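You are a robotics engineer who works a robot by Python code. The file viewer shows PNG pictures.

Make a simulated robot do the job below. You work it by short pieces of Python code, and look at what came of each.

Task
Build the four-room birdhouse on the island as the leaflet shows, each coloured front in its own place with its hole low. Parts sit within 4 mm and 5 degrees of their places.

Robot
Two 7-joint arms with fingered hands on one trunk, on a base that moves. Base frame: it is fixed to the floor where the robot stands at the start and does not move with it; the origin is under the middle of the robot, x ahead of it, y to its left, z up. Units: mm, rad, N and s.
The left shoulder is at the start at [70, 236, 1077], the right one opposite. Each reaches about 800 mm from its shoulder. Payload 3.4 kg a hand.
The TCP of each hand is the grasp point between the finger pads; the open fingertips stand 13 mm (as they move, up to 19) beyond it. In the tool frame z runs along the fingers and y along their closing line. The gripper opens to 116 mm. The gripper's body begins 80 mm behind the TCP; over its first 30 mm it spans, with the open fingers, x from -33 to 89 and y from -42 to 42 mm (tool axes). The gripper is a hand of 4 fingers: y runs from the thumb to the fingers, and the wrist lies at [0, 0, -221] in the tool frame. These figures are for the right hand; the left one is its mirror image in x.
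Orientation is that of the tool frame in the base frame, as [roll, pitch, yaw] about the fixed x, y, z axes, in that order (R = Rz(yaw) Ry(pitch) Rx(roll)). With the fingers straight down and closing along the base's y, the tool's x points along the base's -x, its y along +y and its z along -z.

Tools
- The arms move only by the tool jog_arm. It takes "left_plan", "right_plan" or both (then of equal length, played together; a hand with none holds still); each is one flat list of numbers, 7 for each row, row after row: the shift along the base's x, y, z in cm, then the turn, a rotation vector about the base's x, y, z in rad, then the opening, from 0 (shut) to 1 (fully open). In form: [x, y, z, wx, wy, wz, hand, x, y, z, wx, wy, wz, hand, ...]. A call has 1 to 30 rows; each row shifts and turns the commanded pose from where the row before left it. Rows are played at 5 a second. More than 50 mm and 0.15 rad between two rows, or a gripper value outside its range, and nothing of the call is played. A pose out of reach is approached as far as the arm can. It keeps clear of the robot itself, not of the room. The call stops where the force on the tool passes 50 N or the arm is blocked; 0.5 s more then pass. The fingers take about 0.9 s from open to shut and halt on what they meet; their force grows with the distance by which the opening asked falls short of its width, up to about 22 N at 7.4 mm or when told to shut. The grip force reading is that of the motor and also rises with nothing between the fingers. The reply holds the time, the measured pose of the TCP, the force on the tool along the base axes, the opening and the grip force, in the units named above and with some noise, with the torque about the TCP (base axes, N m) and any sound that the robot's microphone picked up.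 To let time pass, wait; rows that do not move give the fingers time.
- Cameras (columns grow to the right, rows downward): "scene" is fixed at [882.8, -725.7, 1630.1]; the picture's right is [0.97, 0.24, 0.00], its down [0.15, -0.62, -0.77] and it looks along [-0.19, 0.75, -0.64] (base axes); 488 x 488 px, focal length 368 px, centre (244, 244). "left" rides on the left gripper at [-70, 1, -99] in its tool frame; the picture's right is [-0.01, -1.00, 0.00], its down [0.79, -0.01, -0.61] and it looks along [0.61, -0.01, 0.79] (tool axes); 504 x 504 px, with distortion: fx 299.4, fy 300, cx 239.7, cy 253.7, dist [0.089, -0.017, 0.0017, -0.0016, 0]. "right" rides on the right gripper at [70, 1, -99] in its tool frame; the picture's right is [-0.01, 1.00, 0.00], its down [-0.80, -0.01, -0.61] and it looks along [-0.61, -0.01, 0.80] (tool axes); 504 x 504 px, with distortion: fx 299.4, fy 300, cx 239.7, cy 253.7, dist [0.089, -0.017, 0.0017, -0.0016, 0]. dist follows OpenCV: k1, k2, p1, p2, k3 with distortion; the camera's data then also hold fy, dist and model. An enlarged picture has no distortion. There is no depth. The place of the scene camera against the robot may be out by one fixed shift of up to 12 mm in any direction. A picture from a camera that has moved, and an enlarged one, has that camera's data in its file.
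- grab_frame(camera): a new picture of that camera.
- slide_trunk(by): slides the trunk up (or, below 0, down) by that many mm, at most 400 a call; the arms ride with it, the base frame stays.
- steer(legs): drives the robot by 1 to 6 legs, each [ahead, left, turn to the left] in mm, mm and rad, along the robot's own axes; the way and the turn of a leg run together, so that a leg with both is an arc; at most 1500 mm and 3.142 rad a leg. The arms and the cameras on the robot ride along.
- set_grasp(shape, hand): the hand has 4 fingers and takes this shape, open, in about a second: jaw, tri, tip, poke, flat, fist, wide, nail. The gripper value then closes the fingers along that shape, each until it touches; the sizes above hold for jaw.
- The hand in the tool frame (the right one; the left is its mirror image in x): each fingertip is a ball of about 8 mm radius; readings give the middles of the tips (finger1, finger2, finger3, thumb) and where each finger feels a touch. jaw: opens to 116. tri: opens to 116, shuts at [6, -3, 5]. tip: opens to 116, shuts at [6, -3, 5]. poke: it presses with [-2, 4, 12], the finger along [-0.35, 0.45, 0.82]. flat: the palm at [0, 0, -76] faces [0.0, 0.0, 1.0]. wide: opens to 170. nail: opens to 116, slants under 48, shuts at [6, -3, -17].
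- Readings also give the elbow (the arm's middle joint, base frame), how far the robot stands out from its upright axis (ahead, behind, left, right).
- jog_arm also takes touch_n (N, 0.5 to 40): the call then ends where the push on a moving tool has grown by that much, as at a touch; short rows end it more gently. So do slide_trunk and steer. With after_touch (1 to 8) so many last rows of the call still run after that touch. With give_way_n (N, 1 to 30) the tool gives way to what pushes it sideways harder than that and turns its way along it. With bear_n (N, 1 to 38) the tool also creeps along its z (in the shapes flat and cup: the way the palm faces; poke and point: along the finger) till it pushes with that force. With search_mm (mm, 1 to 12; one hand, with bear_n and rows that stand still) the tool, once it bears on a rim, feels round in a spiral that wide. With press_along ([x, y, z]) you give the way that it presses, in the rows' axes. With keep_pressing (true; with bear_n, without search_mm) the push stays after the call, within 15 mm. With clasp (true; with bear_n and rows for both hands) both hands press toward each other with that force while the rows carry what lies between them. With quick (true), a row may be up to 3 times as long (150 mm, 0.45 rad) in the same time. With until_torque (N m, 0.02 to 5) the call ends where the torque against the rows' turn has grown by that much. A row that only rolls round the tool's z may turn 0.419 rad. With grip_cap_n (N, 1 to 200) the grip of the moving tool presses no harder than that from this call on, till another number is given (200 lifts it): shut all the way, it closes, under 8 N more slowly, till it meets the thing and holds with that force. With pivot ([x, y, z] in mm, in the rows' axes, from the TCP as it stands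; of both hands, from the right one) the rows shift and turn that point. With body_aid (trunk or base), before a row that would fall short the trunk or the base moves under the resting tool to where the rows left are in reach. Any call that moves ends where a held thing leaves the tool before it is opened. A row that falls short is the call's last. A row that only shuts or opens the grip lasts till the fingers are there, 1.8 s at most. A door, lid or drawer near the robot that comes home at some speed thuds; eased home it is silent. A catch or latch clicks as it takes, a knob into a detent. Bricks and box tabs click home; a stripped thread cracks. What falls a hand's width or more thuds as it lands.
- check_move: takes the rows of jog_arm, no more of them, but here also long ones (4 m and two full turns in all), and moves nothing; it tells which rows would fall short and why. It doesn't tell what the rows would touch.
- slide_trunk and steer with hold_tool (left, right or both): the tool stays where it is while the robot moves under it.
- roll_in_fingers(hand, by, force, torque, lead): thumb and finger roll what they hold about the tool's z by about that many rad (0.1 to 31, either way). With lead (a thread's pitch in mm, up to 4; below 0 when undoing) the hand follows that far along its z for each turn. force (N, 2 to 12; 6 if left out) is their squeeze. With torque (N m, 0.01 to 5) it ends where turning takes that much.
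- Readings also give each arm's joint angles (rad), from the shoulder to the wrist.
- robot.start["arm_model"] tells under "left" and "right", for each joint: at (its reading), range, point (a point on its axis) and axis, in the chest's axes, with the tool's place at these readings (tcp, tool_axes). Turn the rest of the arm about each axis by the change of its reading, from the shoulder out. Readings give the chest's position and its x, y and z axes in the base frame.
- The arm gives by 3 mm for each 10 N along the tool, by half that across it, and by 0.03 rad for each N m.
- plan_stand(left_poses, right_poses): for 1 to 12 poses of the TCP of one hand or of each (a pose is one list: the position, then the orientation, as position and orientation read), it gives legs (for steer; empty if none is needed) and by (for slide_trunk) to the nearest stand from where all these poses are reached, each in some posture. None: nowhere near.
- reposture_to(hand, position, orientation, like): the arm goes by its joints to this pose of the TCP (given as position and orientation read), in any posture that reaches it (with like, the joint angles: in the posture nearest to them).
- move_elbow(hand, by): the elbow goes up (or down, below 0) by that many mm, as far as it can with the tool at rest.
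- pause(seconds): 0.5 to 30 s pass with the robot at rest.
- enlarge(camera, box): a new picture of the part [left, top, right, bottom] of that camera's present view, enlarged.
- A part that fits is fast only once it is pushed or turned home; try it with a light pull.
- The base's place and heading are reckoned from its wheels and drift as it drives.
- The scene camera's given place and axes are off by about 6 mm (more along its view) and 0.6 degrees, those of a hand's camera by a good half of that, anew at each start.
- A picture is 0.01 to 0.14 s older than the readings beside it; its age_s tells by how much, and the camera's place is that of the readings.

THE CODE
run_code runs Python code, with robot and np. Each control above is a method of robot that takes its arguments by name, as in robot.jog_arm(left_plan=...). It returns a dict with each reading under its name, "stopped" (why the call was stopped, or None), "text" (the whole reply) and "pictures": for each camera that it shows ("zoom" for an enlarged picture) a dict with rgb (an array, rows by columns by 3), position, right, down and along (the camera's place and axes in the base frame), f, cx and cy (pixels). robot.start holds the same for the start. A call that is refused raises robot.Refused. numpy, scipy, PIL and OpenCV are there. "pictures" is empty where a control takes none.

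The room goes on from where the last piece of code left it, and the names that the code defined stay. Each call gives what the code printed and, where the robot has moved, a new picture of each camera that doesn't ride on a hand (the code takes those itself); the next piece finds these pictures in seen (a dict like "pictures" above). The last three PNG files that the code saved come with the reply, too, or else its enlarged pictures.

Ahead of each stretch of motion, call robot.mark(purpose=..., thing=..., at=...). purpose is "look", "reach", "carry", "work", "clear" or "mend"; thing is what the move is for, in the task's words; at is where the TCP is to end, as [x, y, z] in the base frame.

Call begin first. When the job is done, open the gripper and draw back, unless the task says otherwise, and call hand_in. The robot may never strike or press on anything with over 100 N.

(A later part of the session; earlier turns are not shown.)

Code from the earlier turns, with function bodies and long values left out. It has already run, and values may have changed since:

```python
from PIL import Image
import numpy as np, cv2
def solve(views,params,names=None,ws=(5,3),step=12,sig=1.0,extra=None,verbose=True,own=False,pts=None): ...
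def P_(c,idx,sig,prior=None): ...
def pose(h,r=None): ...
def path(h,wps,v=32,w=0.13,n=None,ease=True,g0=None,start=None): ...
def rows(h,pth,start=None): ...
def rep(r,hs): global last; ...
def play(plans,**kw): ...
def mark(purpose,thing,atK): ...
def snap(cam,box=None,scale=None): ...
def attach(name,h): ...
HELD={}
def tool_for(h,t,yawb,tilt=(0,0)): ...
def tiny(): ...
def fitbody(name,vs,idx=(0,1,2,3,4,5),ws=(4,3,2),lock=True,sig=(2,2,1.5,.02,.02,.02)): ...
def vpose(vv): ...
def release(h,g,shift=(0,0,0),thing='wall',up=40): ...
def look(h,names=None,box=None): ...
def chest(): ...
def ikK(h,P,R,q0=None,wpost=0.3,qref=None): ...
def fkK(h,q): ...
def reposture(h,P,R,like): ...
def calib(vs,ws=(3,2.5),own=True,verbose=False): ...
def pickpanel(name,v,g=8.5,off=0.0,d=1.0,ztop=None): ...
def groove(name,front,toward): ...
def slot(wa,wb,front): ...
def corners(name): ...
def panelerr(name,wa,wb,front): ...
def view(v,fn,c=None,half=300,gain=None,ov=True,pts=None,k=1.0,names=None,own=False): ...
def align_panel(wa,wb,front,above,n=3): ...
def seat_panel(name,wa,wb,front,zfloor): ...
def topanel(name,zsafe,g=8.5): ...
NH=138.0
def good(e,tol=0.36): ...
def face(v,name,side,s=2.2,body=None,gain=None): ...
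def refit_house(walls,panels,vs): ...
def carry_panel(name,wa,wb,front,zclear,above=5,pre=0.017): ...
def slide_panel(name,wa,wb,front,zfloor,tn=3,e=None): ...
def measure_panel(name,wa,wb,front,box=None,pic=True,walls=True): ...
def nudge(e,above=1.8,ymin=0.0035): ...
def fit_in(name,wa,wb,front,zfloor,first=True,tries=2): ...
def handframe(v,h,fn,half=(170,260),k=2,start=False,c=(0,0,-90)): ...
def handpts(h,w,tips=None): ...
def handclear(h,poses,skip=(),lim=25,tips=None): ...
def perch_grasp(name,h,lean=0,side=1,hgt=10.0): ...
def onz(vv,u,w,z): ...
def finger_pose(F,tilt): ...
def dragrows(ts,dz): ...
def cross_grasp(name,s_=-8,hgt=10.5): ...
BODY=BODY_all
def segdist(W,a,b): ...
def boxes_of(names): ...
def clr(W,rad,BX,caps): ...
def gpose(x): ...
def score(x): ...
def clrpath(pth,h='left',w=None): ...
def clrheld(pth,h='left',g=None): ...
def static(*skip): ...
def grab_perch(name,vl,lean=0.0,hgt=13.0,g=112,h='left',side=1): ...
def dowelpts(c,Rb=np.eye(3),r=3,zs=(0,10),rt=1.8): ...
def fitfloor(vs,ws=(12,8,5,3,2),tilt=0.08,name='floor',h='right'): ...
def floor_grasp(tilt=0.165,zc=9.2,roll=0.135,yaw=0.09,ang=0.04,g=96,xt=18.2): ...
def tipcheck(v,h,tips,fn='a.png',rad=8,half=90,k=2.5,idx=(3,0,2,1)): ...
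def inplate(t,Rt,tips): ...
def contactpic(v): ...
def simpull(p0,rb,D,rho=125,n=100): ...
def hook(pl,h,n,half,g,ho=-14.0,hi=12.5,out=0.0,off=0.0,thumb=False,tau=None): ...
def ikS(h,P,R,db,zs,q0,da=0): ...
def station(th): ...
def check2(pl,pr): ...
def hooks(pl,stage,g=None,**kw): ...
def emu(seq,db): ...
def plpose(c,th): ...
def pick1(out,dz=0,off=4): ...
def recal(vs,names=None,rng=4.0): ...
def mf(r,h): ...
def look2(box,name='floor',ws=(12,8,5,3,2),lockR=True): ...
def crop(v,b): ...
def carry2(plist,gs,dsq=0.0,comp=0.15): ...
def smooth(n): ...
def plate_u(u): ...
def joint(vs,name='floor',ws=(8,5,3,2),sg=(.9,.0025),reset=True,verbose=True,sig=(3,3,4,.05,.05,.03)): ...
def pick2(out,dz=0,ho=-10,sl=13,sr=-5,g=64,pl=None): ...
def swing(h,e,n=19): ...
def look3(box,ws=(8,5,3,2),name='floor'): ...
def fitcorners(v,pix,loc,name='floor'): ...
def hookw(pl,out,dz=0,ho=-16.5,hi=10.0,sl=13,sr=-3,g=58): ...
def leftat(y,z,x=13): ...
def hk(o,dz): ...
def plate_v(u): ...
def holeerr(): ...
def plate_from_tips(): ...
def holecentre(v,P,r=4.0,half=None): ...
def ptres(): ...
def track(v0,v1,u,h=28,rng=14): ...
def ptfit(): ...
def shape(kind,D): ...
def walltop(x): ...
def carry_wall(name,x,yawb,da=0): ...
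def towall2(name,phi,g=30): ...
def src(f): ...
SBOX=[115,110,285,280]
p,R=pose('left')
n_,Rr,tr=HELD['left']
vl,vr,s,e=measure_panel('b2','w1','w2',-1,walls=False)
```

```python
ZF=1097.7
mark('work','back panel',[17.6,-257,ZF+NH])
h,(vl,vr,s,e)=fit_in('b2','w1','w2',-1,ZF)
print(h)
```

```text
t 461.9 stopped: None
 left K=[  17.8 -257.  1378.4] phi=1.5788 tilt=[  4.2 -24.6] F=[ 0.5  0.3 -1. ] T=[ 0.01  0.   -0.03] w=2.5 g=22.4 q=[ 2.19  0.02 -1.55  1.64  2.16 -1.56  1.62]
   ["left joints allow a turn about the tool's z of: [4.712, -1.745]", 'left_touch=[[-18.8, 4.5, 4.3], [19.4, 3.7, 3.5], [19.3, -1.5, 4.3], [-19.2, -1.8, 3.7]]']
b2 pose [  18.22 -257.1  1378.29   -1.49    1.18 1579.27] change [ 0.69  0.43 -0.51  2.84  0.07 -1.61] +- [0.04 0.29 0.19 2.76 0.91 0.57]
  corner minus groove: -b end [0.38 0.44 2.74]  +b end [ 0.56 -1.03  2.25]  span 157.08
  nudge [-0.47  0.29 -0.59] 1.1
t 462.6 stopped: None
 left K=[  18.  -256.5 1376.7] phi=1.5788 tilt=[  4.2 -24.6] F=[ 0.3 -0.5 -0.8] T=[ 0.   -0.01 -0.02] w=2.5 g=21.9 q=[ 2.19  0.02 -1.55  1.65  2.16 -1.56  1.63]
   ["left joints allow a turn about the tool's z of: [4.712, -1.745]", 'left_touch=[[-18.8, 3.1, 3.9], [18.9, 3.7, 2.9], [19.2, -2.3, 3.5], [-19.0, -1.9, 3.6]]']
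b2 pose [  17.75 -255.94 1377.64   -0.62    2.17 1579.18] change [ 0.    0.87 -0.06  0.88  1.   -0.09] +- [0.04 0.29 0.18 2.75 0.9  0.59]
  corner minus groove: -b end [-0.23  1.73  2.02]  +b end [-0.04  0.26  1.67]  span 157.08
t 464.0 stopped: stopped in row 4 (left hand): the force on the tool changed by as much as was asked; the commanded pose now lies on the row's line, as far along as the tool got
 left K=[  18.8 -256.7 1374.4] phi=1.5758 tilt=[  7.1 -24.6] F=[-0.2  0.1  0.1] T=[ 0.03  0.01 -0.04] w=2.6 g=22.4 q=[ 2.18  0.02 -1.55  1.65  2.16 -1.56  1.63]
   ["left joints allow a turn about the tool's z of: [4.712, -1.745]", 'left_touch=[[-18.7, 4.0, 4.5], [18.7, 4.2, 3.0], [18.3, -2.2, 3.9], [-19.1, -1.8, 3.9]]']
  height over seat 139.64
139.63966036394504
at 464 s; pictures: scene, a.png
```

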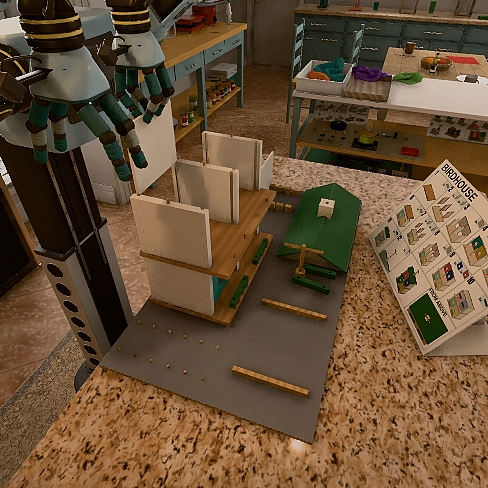

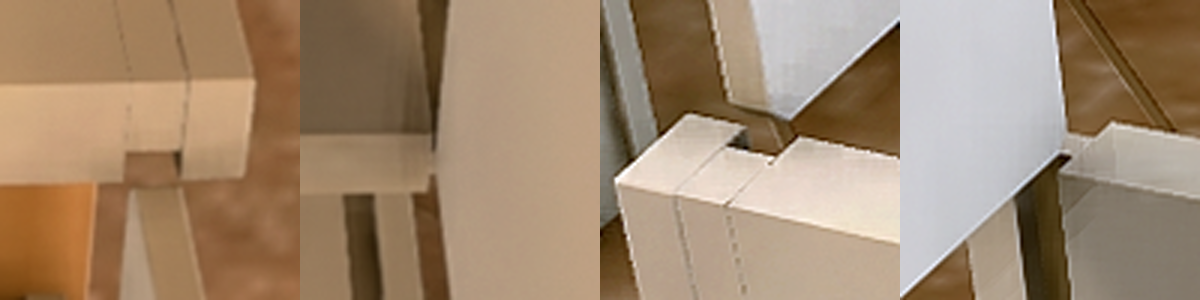

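```python
vl,vr,s,e=measure_panel('b2','w1','w2',-1,walls=True)
print(np.array(BODY['b2']['p'])*[1,1,1,1e3,1e3,1e3])
c,yw,L,g1,g2=slot('w1','w2',-1)
view(vl,'b.png',k=.7)
Image.fromarray(np.hstack([view(vl,None,c=g,half=60,k=5,ov=False) for g in (g1,g2)])).save('c.png')
```

```text
w1 [   86.33  -338.12  1237.57     4.23     0.21 -3128.9 ]
   w2 [  84.86 -175.44 1237.91    5.06    1.32    4.75]
b2 pose [  17.67 -257.   1375.95    3.8     8.52 1577.33] change [-0.91 -0.84  0.61  1.41  6.33  1.15] +- [0.04 0.28 0.17 2.69 0.87 0.59]
  corner minus groove: -b end [-1.3   1.71  0.06]  +b end [-0.89  0.09  0.27]  span 157.23
[  17.67 -257.   1375.95    3.8     8.52 1577.33]
at 464 s; pictures: a.png, b.png, c.png
```

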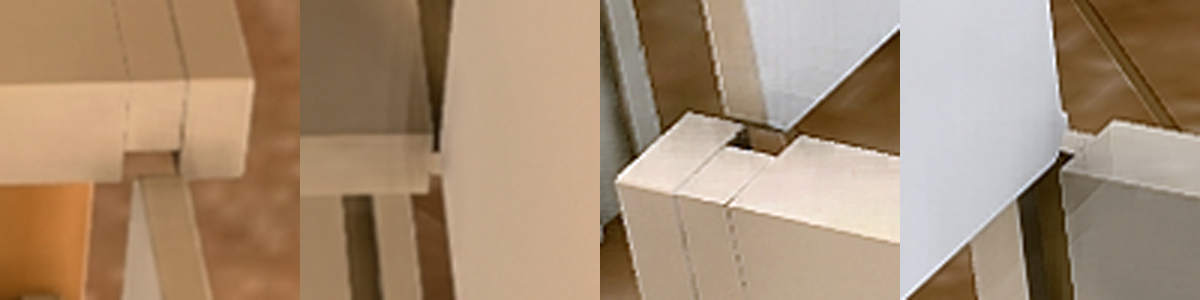

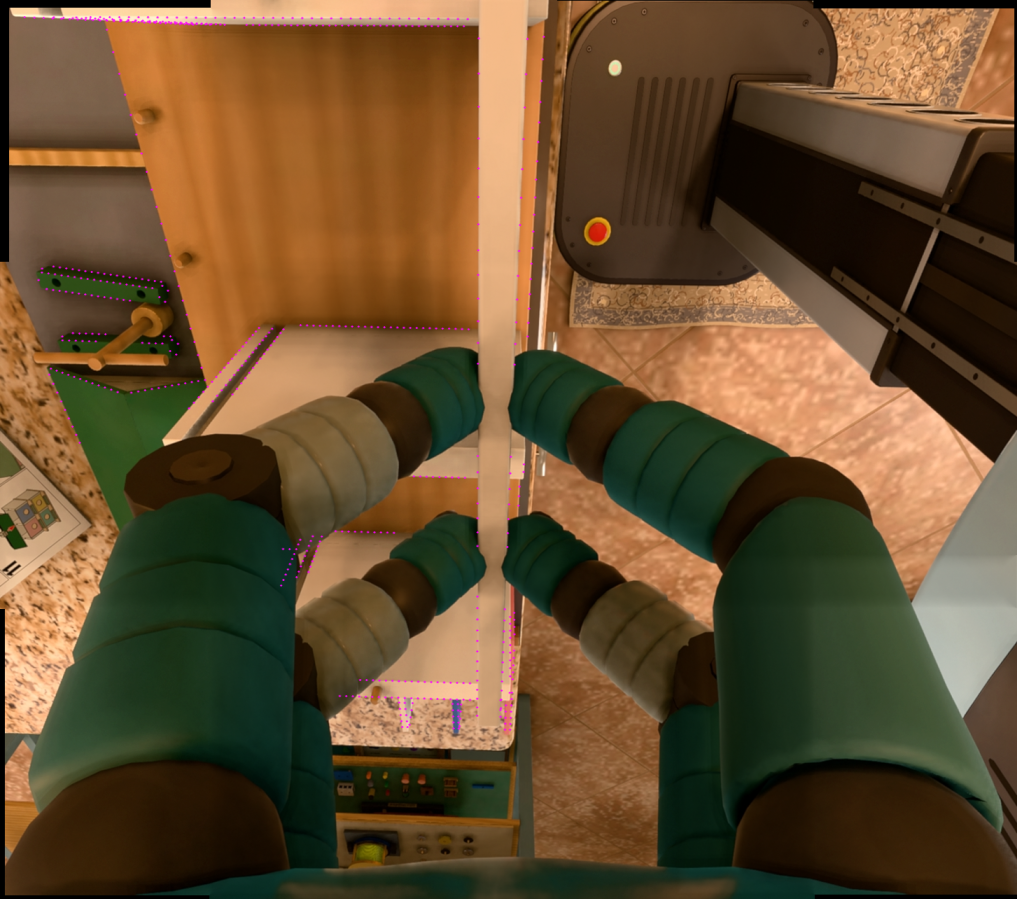

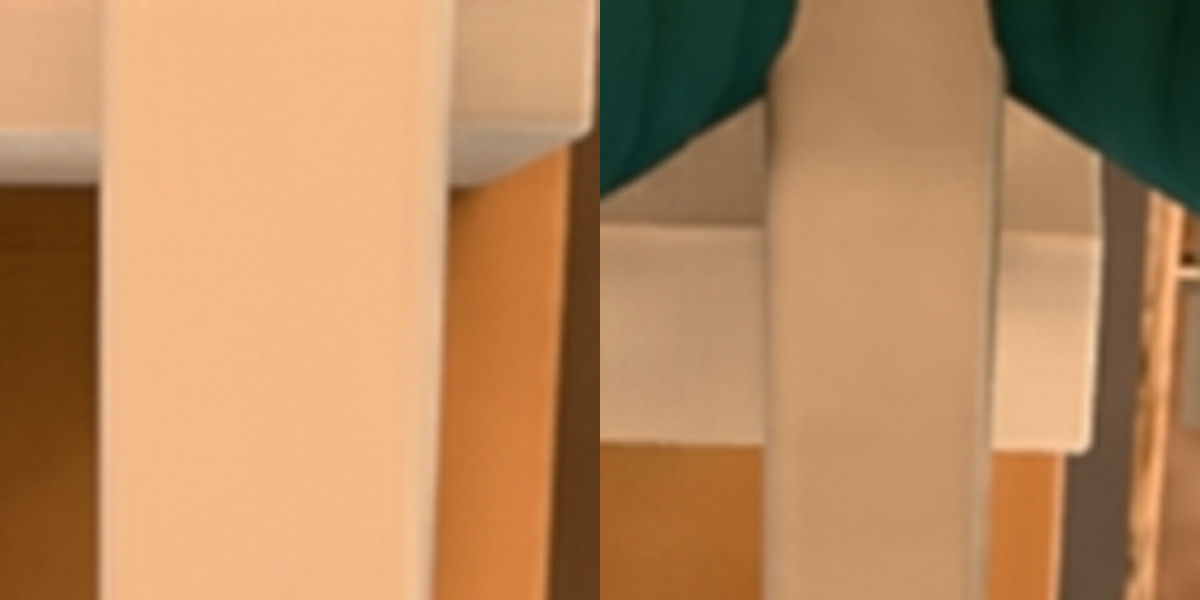

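```python
mark('mend','back panel',[17.6,-257,ZF+NH])
nudge(e,above=1.3)
vl,vr,s,e=measure_panel('b2','w1','w2',-1,walls=False)
if good(e,0.33) and e[1][1]<0.1:
    h=slide_panel('b2','w1','w2',-1,ZF)
```

```text
nudge [ 1.09 -0.9   1.13] 2.6
t 464.6 stopped: None
 left K=[  18.3 -255.5 1375.6] phi=1.5758 tilt=[  7.1 -24.6] F=[ 0.2  0.4 -1. ] T=[-0.03 -0.03 -0.04] w=2.6 g=21.5 q=[ 2.18  0.02 -1.55  1.64  2.16 -1.56  1.63]
   ["left joints allow a turn about the tool's z of: [4.712, -1.745]", 'left_touch=[[-19.4, 4.0, 4.3], [18.7, 3.8, 3.2], [19.1, -2.1, 4.5], [-18.8, -2.9, 4.3]]']
b2 pose [  18.59 -257.57 1376.45    2.06    2.76 1577.44] change [-0.17  0.33 -0.63 -1.74 -5.76  0.11] +- [0.04 0.27 0.17 2.67 0.86 0.59]
  corner minus groove: -b end [0.43 0.9  0.69]  +b end [ 0.82 -0.72  0.63]  span 157.23
at 465 s; pictures: scene, a.png
```

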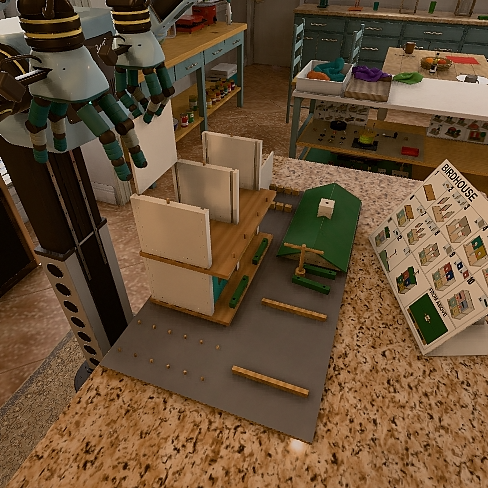

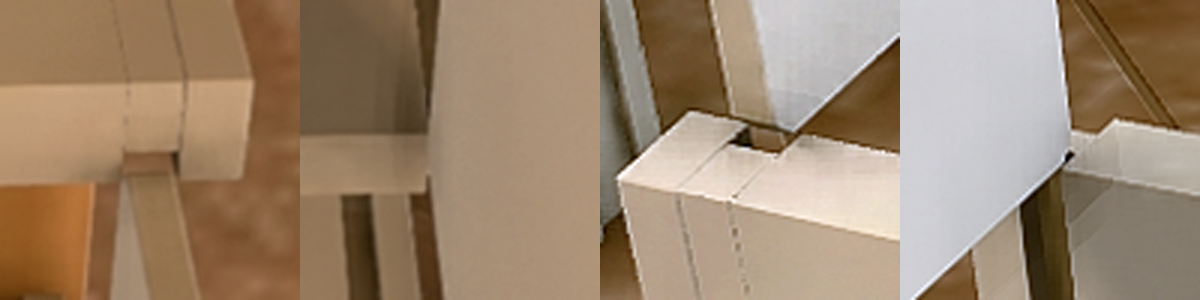

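```python
nudge(e,above=0.7)
vl,vr,s,e=measure_panel('b2','w1','w2',-1,walls=False)
if good(e,0.36) and e[1][1]<0.1:
    h=slide_panel('b2','w1','w2',-1,ZF)
```

```text
nudge [-0.62 -0.09  0.04] 2.5
t 465.0 stopped: None
 left K=[  17.9 -255.5 1375.9] phi=1.5778 tilt=[  5.2 -24.6] F=[-0.9  0.6 -1.1] T=[-0.03 -0.02  0.  ] w=2.6 g=22.4 q=[ 2.18  0.02 -1.55  1.65  2.16 -1.56  1.63]
   ["left joints allow a turn about the tool's z of: [4.712, -1.745]", 'left_touch=[[-19.6, 3.8, 4.7], [18.4, 3.4, 3.3], [19.6, -2.3, 4.3], [-18.1, -2.2, 3.3]]']
b2 pose [  18.16 -257.28 1376.82    0.05    0.96 1577.52] change [ 0.2   0.38  0.33 -2.01 -1.8   0.08] +- [0.04 0.29 0.19 2.85 0.9  0.6 ]
  corner minus groove: -b end [0.26 0.91 1.22]  +b end [ 0.63 -0.71  0.85]  span 157.23
at 465 s; pictures: scene, a.png
```

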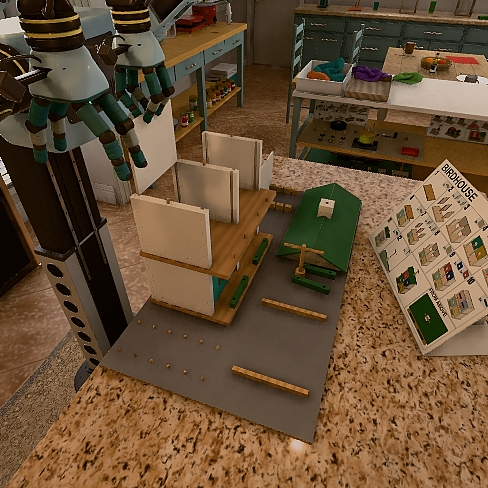

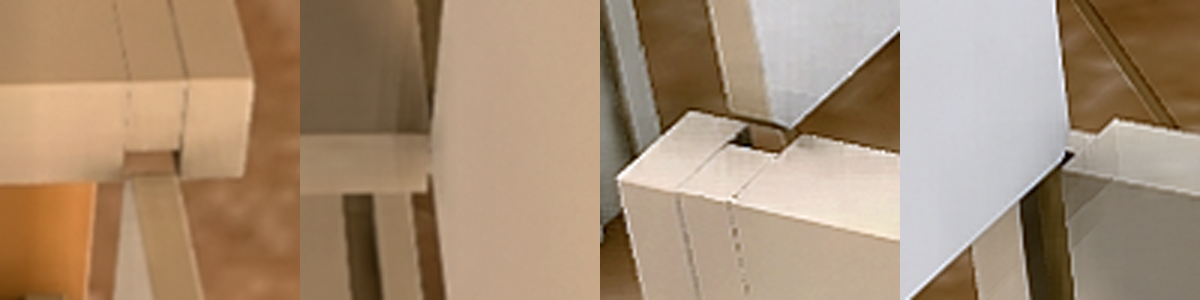

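```python
h=slide_panel('b2','w1','w2',-1,ZF,e=e)
vl,vr,s,e=measure_panel('b2','w1','w2',-1,walls=False)
view(vr,'b.png',k=.7)
```

```text
t 472.1 stopped: stopped in row 30 (left hand): the force on the tool changed by as much as was asked; the commanded pose now lies on the row's line, as far along as the tool got
 left K=[  17.5 -257.  1235. ] phi=1.5768 tilt=[  5.1 -24.6] F=[ 0.4 -0.5  0.1] T=[ 0.03 -0.01  0.  ] w=2.9 g=22.2 q=[ 2.   -0.02 -1.78  1.82  1.92 -1.28  1.74]
   ["left joints allow a turn about the tool's z of: [4.712, -1.571]", 'left_touch=[[-19.1, 2.7, 3.2], [19.2, 2.4, 2.5], [19.6, -3.0, 3.6], [-18.9, -3.3, 4.4]]']
  height over seat 0.22
b2 pose [  17.09 -258.83 1235.43    0.94   -2.43 1575.16] change [-0.73 -0.01 -0.49  0.89 -3.39 -1.36] +- [0.04 2.   0.36 7.82 4.38 0.73]
  corner minus groove: -b end [  -0.53   -0.52 -140.24]  +b end [   0.21   -2.14 -140.47]  span 157.23
at 472 s; pictures: scene, a.png, b.png
```

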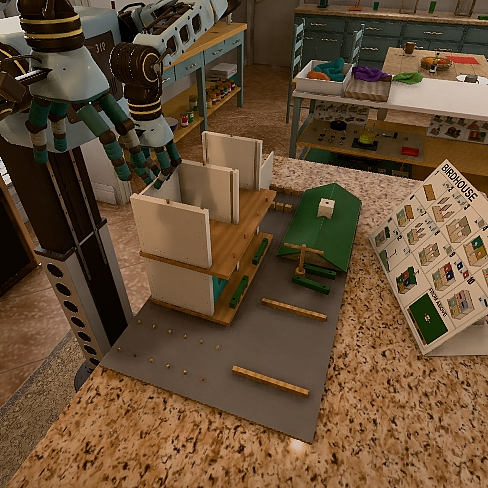

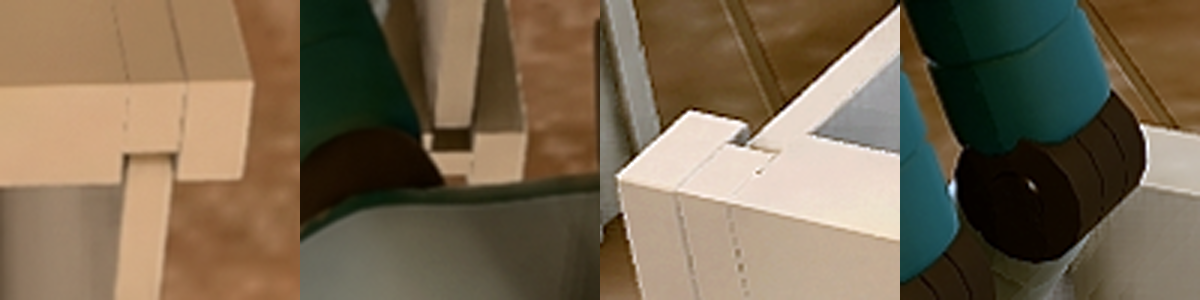

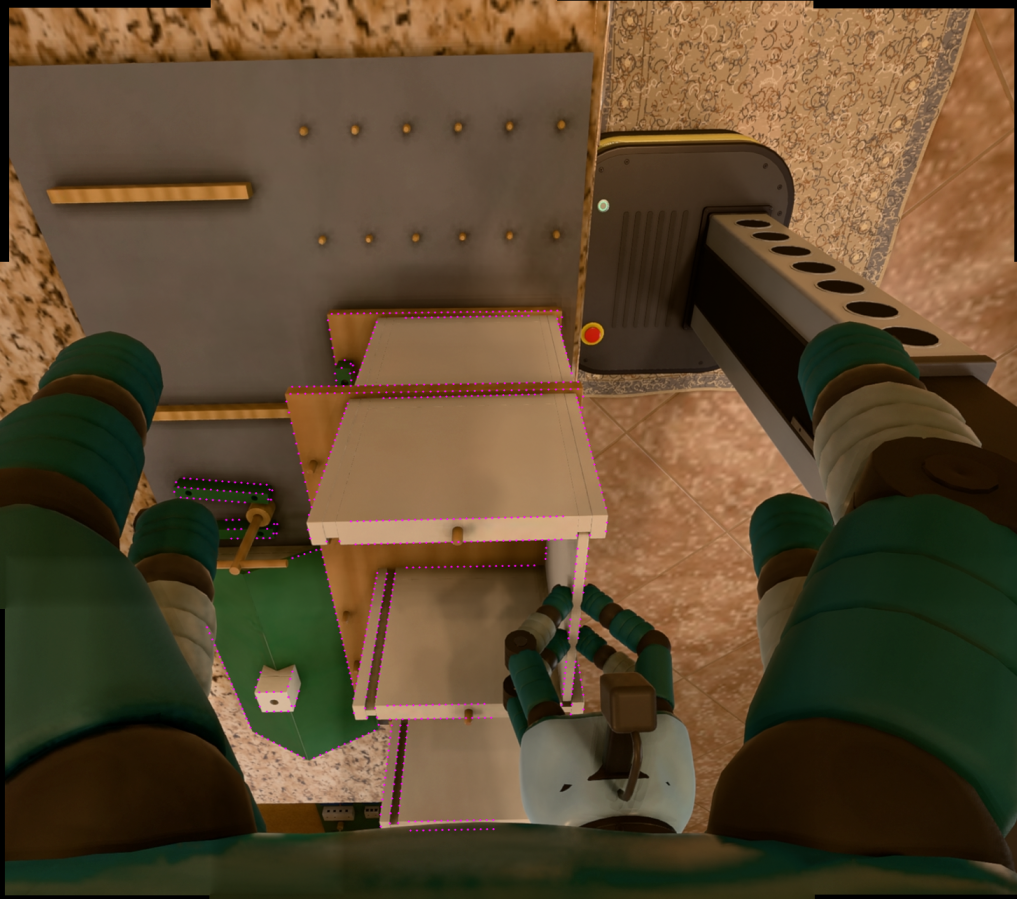

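```python
seat_panel('b2','w1','w2',-1,ZF)
release('left',20,thing='back panel')
assert not last.get('left_touch')
pth=topanel('b1',1285);print(len(pth))
r=play({'left':pth})
vl=look('left');b=BODY['b1']['p'];fitbody('b1',[vl],idx=(0,1,5),lock=False)
view(vl,'a.png',k=.6)
```

```text
t 473.5 stopped: None
 left K=[  16.7 -256.5 1235.5] phi=1.5768 tilt=[  5.1 -24.6] F=[ 1.2 -0.1  0.3] T=[ 0.    0.   -0.01] w=21.0 g=0.0 q=[ 2.   -0.02 -1.78  1.82  1.92 -1.28  1.74]
   ["left joints allow a turn about the tool's z of: [4.712, -1.571]", 'left_mean force=[0.1, 0.01, 0.0]']
21
t 479.1 stopped: None
 left K=[ 113.   219.  1084.3] phi=1.5848 tilt=[ 1.1 -5.6] F=[-0.5 -0.3  0.2] T=[-0.02 -0.03 -0.01] w=8.2 g=0.0 q=[ 1.68  1.38 -2.08  1.9   1.45 -1.18  0.54]
   ["left joints allow a turn about the tool's z of: [3.491, -2.443]"]
  left n 246 med 0.54 in1px 0.8
  visual pose [ 111.51  219.01 1083.48] vs reading [-1.44  0.   -0.82] [ 0.2   2.73 -0.14]
  left n 145 med 0.41 in1px 0.99
b1 [ 110.38  220.6  1064.21    0.     -3.11 1580.06] +- [0.04 2.   0.65]
at 479 s; pictures: scene, a.png
```

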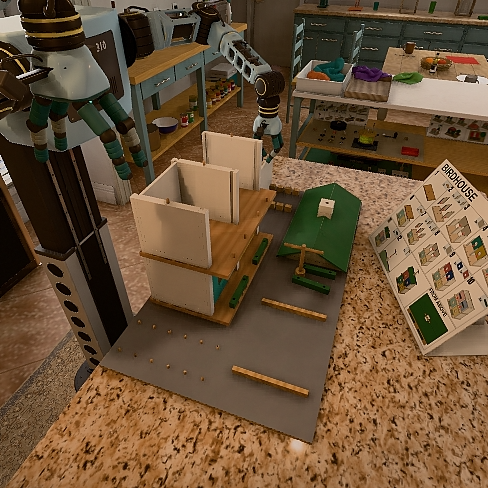

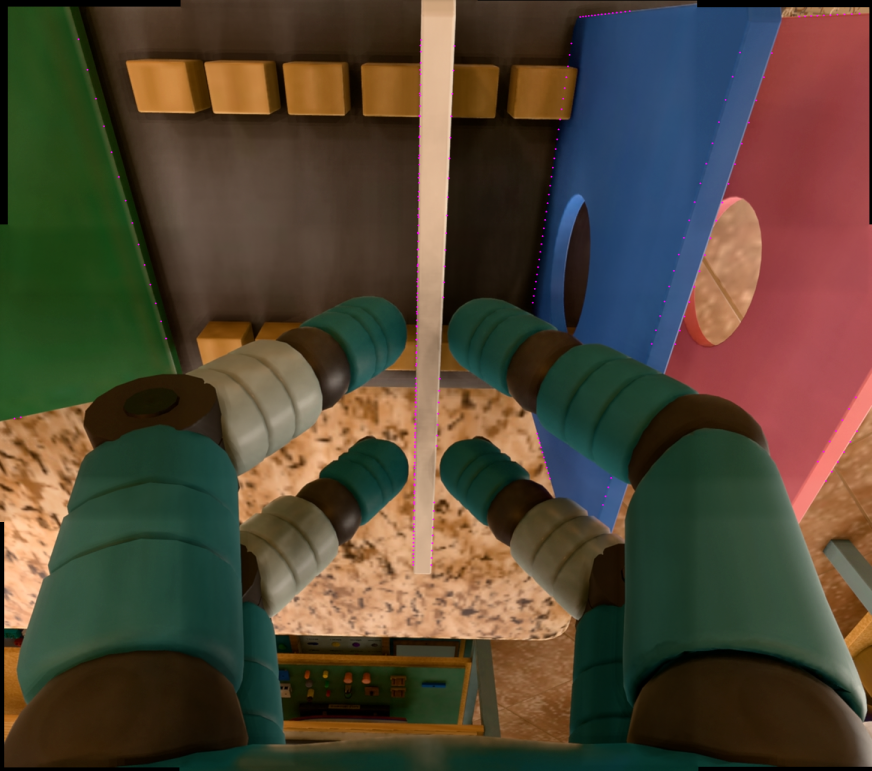

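```python
ok=pickpanel('b1',vl)
assert ok and len(last.get('left_touch'))>=3
r=carry_panel('b1','w2','w3',-1,1250,above=4,pre=0.021)
vl,vr,s,e=measure_panel('b1','w2','w3',-1,walls=True)
print(np.array(BODY['b1']['p'])*[1,1,1,1e3,1e3,1e3]);view(vr,'b.png',k=.7);view(s,'c.png',k=.7)
```

```text
correction [-1.13  1.59]
t 480.9 stopped: None
 left K=[ 109.7  220.  1066.4] phi=1.5818 tilt=[-2.   1.6] F=[-0.3 -0.6 -0.4] T=[ 0.03 -0.03  0.01] w=8.2 g=0.0 q=[ 1.64  1.36 -2.09  1.87  1.44 -1.13  0.54]
   ["left joints allow a turn about the tool's z of: [3.491, -2.443]"]
t 482.1 stopped: None
 left K=[ 111.2  218.8 1064.1] phi=1.5838 tilt=[-2.  -0.6] F=[ 0.2  0.1 -0.1] T=[ 0.04 -0.03  0.  ] w=2.8 g=21.8 q=[ 1.63  1.36 -2.09  1.87  1.44 -1.12  0.54]
   ["left joints allow a turn about the tool's z of: [3.491, -2.443]", 'left_mean force=[-0.12, 0.23, 0.6]', 'left_touch=[[-18.6, 2.8, 4.5], [19.3, 2.9, 3.7], [18.6, -3.3, 3.6], [-19.1, -2.5, 4.0]]']
  tips [[-18.6, 7.5, 4.1], [19.0, 8.6, 3.9], [18.8, -6.8, 3.7], [-18.6, -7.9, 4.0]]
t 488.4 stopped: None
 left K=[  17.9  -92.6 1378.2] phi=1.5738 tilt=[  2.  -11.6] F=[ 0.   0.7 -0.3] T=[-0.01  0.01  0.03] w=3.0 g=21.9 q=[ 2.3   0.62 -1.65  2.12  2.24 -1.56  1.47]
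   ["left joints allow a turn about the tool's z of: [4.712, -1.92]", 'left_touch=[[-18.2, 2.9, 3.8], [18.9, 4.2, 3.8], [19.2, -2.2, 4.5], [-19.7, -2.8, 3.5]]']
   w2 [  84.88 -175.4  1238.02    3.48    0.8     4.47]
   w3 [  84.79  -12.08 1238.09    2.7     1.14    6.53]
b1 pose [  16.43  -92.18 1379.85   -3.66    9.92 1564.14] change [-1.51  0.42  1.15 -7.87  3.02 -5.96] +- [0.04 0.3  0.28 3.7  1.36 0.69]
  corner minus groove: -b end [-2.32  2.22  4.07]  +b end [-1.23  0.65  3.41]  span 157.17
[  16.43  -92.18 1379.85   -3.66    9.92 1564.14]
at 488 s; pictures: scene, a.png, b.png, c.png
```

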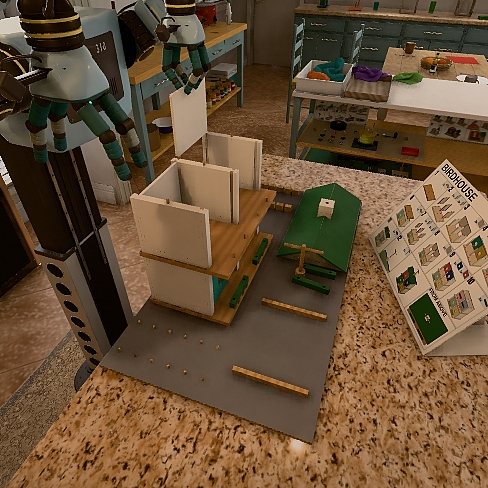

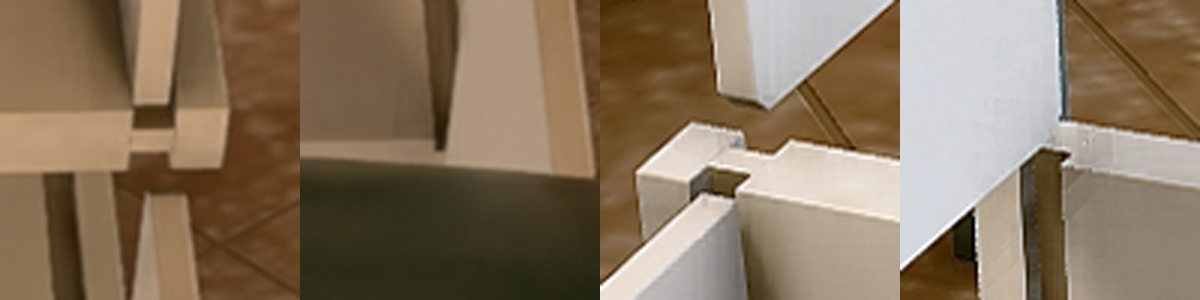

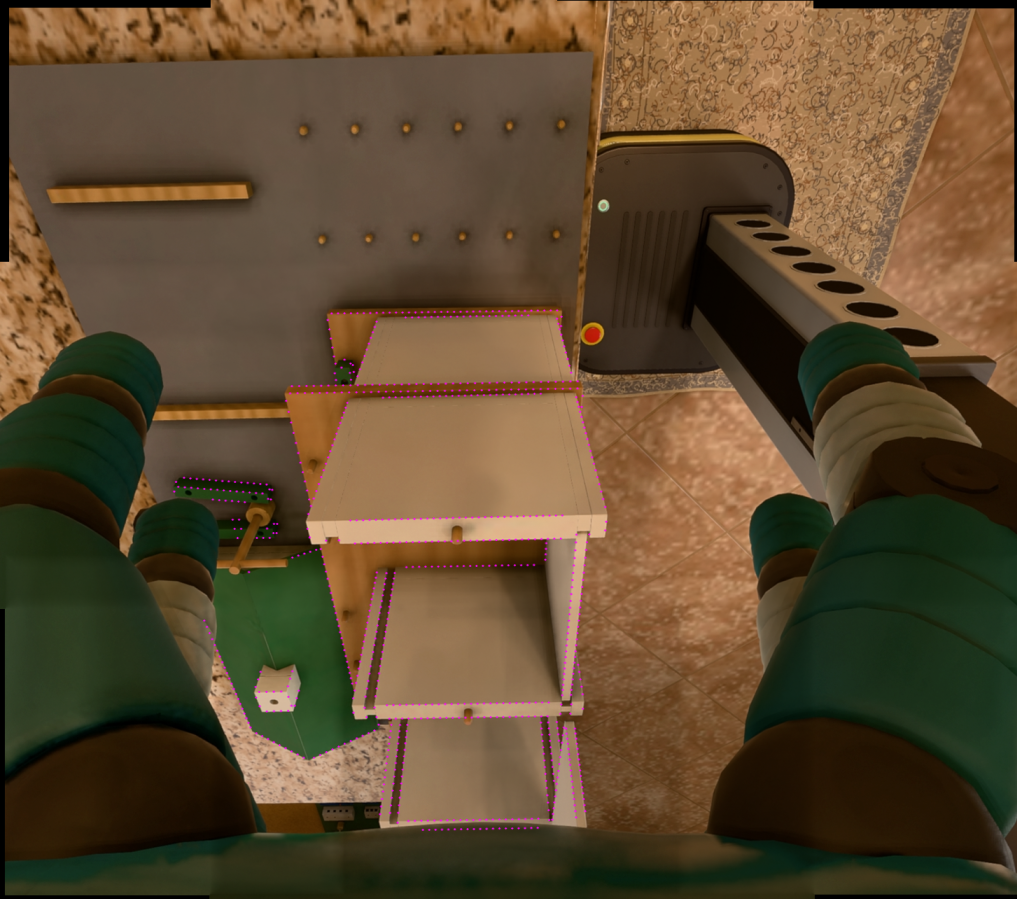

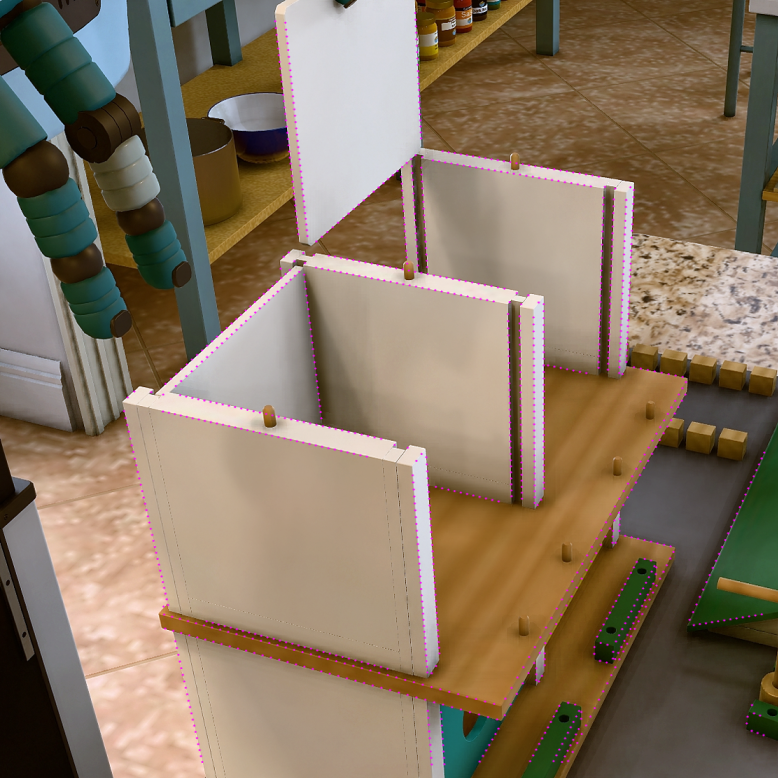

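```python
def good(e,tol=0.36): return abs(e[0][0])<tol and abs(e[1][0])<tol and e[0][1]>-0.05 and e[1][1]<0.05
mark('work','back panel',[16.8,-94,ZF+NH])
align_panel('w2','w3',-1,2.0)
vl,vr,s,e=measure_panel('b1','w2','w3',-1,walls=False)
if good(e,0.33): h=slide_panel('b1','w2','w3',-1,ZF)
```

```text
t 489.4 stopped: None
 left K=[  18.   -95.3 1376.9] phi=1.5728 tilt=[  3.1 -28.6] F=[ 0.2 -0.1 -1.5] T=[0. 0. 0.] w=3.0 g=21.5 q=[ 2.3   0.61 -1.65  2.13  2.23 -1.55  1.48]
   ["left joints allow a turn about the tool's z of: [4.712, -1.92]", 'left_touch=[[-18.9, 3.2, 3.7], [18.7, 4.0, 4.5], [18.9, -2.2, 3.0], [-19.7, -3.3, 4.2]]']
b1 pose [  16.52  -94.78 1378.28   -1.31   -4.46 1564.03] change [ 0.04  0.1  -0.24  1.3   2.62  0.96] +- [0.04 0.31 0.27 3.67 1.35 0.66]
  corner minus groove: -b end [-0.26 -0.07  2.31]  +b end [ 0.85 -1.63  2.03]  span 157.17
at 489 s; pictures: scene, a.png
```

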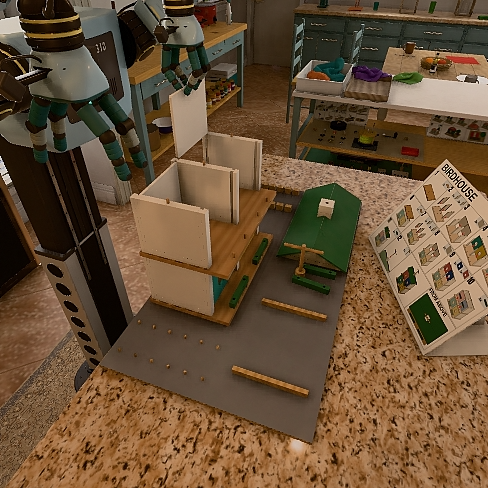

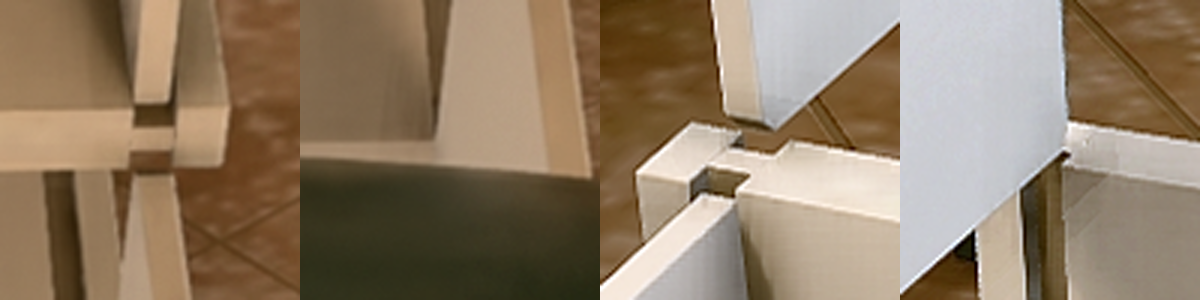

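```python
nudge(e,above=1.4)
vl,vr,s,e=measure_panel('b1','w2','w3',-1,walls=False)
if good(e,0.33): h=slide_panel('b1','w2','w3',-1,ZF)
```

```text
nudge [-0.3   0.85 -0.77] 7.2
t 489.9 stopped: None
 left K=[  17.2  -93.2 1375.9] phi=1.5828 tilt=[  3.3 -26.6] F=[-0.4  1.  -1. ] T=[ 0.    0.   -0.02] w=3.0 g=21.8 q=[ 2.3   0.62 -1.66  2.13  2.23 -1.56  1.49]
   ["left joints allow a turn about the tool's z of: [4.712, -1.92]", 'left_touch=[[-19.0, 3.3, 4.4], [18.5, 3.9, 4.2], [20.2, -1.7, 4.5], [-18.9, -3.6, 4.1]]']
b1 pose [  16.21  -92.97 1377.87   -2.65   -4.5  1571.85] change [-0.01  0.96  0.36 -1.34 -0.04  7.82] +- [0.04 0.3  0.27 3.7  1.35 0.67]
  corner minus groove: -b end [0.05 1.56 2.  ]  +b end [-0.06 -0.    1.51]  span 157.17
t 497.1 stopped: stopped in row 30 (left hand): the force on the tool changed by as much as was asked; the commanded pose now lies on the row's line, as far along as the tool got
 left K=[  16.3  -95.7 1235. ] phi=1.5828 tilt=[  3.3 -24.6] F=[-0.4  1.   1.5] T=[0.   0.   0.04] w=3.3 g=22.0 q=[ 2.1   0.57 -1.92  2.32  1.85 -1.25  1.63]
   ["left joints allow a turn about the tool's z of: [4.712, -2.094]", 'left_touch=[[-18.8, 2.7, 4.1], [19.0, 3.2, 3.0], [19.4, -3.9, 4.2], [-19.1, -2.3, 3.8]]']
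  height over seat 1.28
at 497 s; pictures: scene, a.png
```

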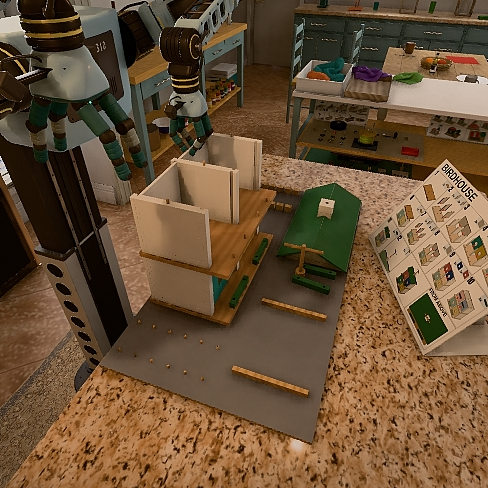

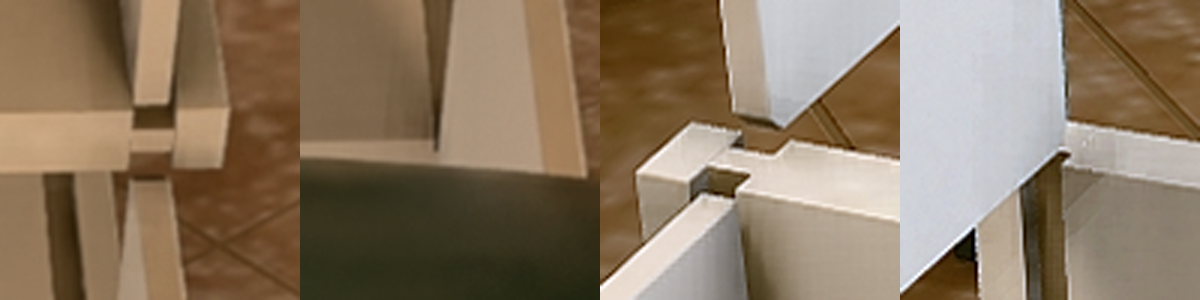

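```python
vl,vr,s,e=measure_panel('b1','w2','w3',-1,walls=False)
assert abs(BODY['b1']['p'][2]-(ZF+NH))<1.5
seat_panel('b1','w2','w3',-1,ZF)
release('left',20,thing='back panel')
assert not last.get('left_touch')
pth=topanel('red',1285);print(len(pth), robot.check_move(left_plan=rows('left',pth))['text'])
r=play({'left':pth})
vl=look('left');fitbody('red',[vl],idx=(0,1,5),lock=False)
view(vl,'b.png',k=.6)
```

```text
b1 pose [  16.34  -95.46 1236.05    5.79   -4.17 1568.46] change [ 0.97  0.01 -0.93  8.46 -1.67 -3.41] +- [ 0.03  2.    0.43  9.5  28.31  0.74]
  corner minus groove: -b end [  -0.13    0.23 -140.48]  +b end [   0.29   -1.33 -139.65]  span 157.17
t 498.4 stopped: None
 left K=[  16.1  -95.2 1234.7] phi=1.5838 tilt=[  4.3 -26.5] F=[-0.1  0.8  0. ] T=[-0.01 -0.01  0.02] w=21.1 g=0.1 q=[ 2.1   0.57 -1.92  2.32  1.85 -1.25  1.63]
   ["left joints allow a turn about the tool's z of: [4.712, -2.094]", 'left_mean force=[0.27, 0.23, 0.83]']
16 every row is in reach
left fingertips at the last pose, as now bent (base frame): [[580.0, 352.0, 1081.0], [583.0, 390.0, 1081.0], [547.0, 393.0, 1082.0], [544.0, 355.0, 1082.0]]
t 502.2 stopped: None
 left K=[  -4.5  219.9 1083.9] phi=1.5798 tilt=[1.  3.6] F=[-0.1 -1.3 -0.4] T=[-0.02 -0.02 -0.02] w=8.5 g=0.2 q=[ 1.79  1.83 -2.23  2.29  1.22 -1.28  0.53]
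   ["left joints allow a turn about the tool's z of: [3.491, -2.443]"]
  left n 141 med 0.36 in1px 0.87
  visual pose [  -5.06  219.78 1084.7 ] vs reading [-0.61 -0.08  0.8 ] [1.98 1.49 1.55]
  left n 74 med 0.24 in1px 0.99
red [  -3.78  219.83 1063.8     0.     -0.71 1580.2 ] +- [0.04 2.   0.87]
at 502 s; pictures: scene, a.png, b.png
```

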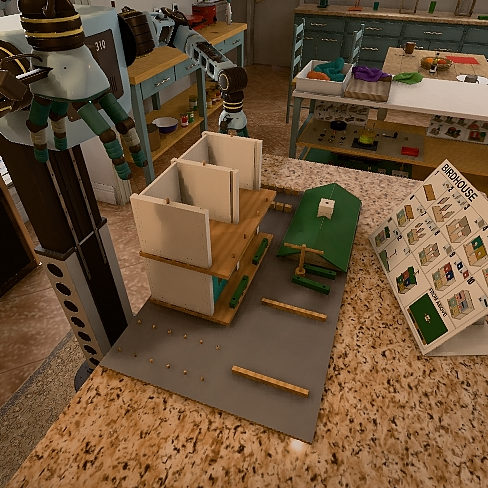

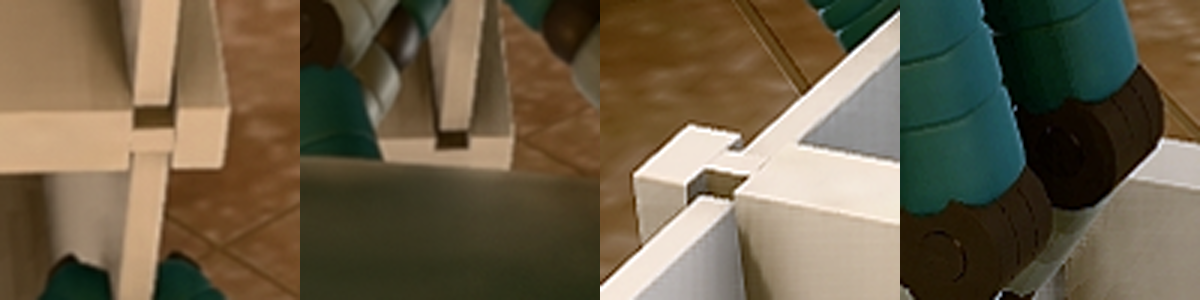

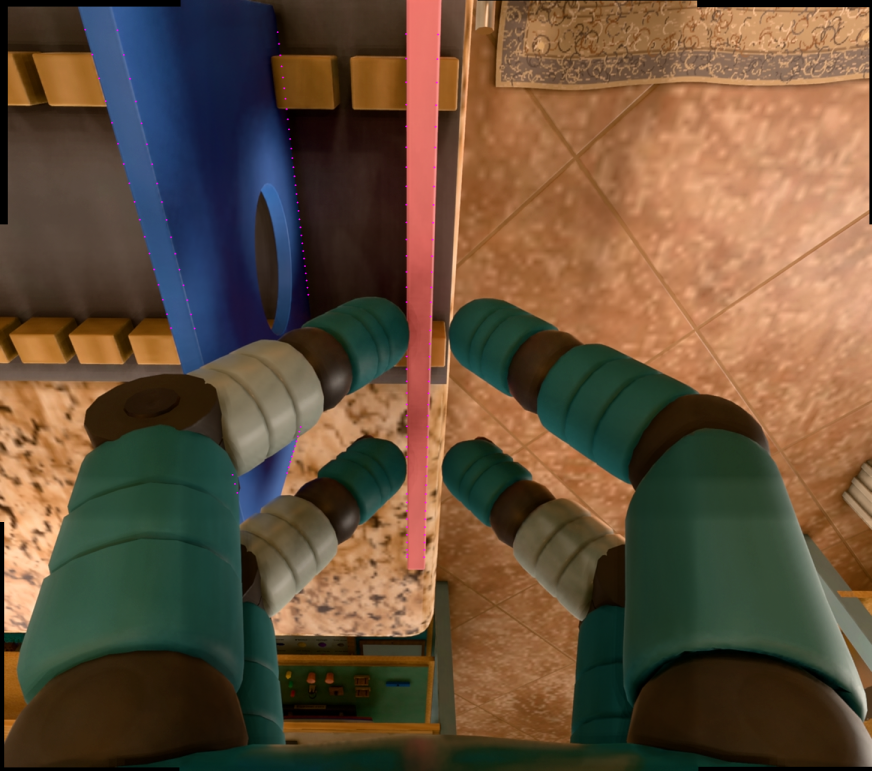

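```python
ok=pickpanel('red',vl)
assert ok and len(last.get('left_touch'))>=3
p,R=pose('left')
c,yw,L,g1,g2=slot('w1','w2',1);P,Rt=tool_for('left',c+[0,0,NH+4],yw)
wps=[(p+[0,0,30],R,None,0),([p[0],p[1],1250+NH+28],R,None,35),([P[0],P[1]+25,P[2]+25],Rt,None,22),(P,Rt)]
pth=path('left',wps,v=32);print(len(pth),robot.check_move(left_plan=rows('left',pth))['text'])
tiny()
```

```text
correction [1.28 0.05]
t 504.8 stopped: None
 left K=[  -2.9  219.3 1064.9] phi=1.5768 tilt=[-1.  -1.6] F=[0.6 0.4 0.6] T=[ 0.01 -0.01  0.05] w=8.5 g=0.1 q=[ 1.69  1.78 -2.21  2.26  1.2  -1.19  0.56]
   ["left joints allow a turn about the tool's z of: [3.491, -2.443]"]
t 505.8 stopped: None
 left K=[  -1.2  219.1 1062.9] phi=1.5768 tilt=[-1.  -1.6] F=[ 0.7 -0.3  0. ] T=[-0.01 -0.01  0.  ] w=2.7 g=22.0 q=[ 1.69  1.77 -2.22  2.25  1.2  -1.18  0.56]
   ["left joints allow a turn about the tool's z of: [3.491, -2.443]", 'left_mean force=[0.29, 0.1, 0.52]', 'left_touch=[[-18.9, 3.4, 3.8], [19.2, 2.4, 4.3], [19.2, -2.4, 4.2], [-17.7, -2.1, 3.7]]']
  tips [[-19.0, 7.2, 4.5], [18.7, 7.8, 3.9], [19.4, -8.3, 3.7], [-19.2, -8.6, 3.8]]
29 left hand would fall short: row 22, 23, 24, 25, 26, 27, 28, 29 (row 22: joint 2 at its end (1 is at the shoulder); short by 9.0 mm and 0.0 rad; another posture of the arm reaches the last pose; with body_aid the robot looks for a place from which the rows are in reach)
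left fingertips at the last pose, as now bent (base frame): [[676.0, -136.0, 1377.0], [679.0, -98.0, 1377.0], [664.0, -96.0, 1377.0], [660.0, -134.0, 1377.0]]
at 506 s; pictures: scene, none.png
```

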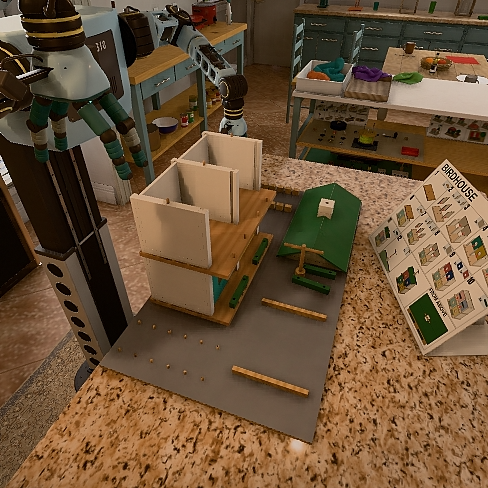

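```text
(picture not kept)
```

```python
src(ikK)
for a in pth[18:]: print(np.round(a[0],0))
def tryp(wps,v=32):
    pth=path('left',wps,v=v);t=robot.check_move(left_plan=rows('left',pth))['text'];print(len(pth),t.split('\n')[0][:260]);return pth
tryp([(p+[0,0,30],R,None,0),([p[0],p[1],1250+NH+12],R,None,35),([P[0],P[1]+25,P[2]+15],Rt,None,14),(P,Rt)])
tryp([(p+[0,0,30],R,None,0),([p[0],p[1],1240],R,None,40),([150,170,1405],R,None,50),([P[0],P[1]+25,P[2]+18],Rt,None,16),(P,Rt)])
tryp([(p+[0,0,30],R,None,0),([p[0],p[1],1405],R,None,40),([30,-150,1405],R,None,50),([P[0],P[1]+10,P[2]+18],Rt,None,16),(P,Rt)],v=35)
tiny()
```

```text
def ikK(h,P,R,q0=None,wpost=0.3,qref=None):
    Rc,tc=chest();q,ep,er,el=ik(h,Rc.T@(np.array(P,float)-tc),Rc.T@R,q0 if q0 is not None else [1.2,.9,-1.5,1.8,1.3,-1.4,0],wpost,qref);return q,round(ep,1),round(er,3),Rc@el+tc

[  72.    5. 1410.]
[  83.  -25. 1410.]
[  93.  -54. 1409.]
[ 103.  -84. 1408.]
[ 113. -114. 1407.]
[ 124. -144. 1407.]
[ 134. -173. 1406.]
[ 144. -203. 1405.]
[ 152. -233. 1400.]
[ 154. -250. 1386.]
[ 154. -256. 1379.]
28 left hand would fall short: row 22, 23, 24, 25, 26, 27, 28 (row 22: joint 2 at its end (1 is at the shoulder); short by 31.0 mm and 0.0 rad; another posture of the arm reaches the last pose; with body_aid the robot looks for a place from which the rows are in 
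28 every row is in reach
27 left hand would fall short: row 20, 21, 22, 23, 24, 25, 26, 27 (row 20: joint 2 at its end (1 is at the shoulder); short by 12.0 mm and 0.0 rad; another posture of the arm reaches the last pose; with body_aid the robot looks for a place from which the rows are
at 506 s; pictures: scene, none.png
```

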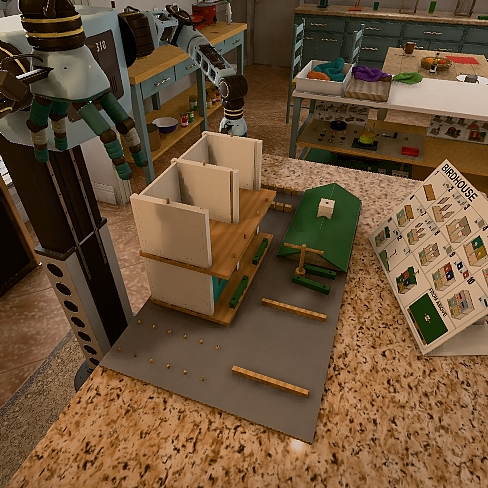

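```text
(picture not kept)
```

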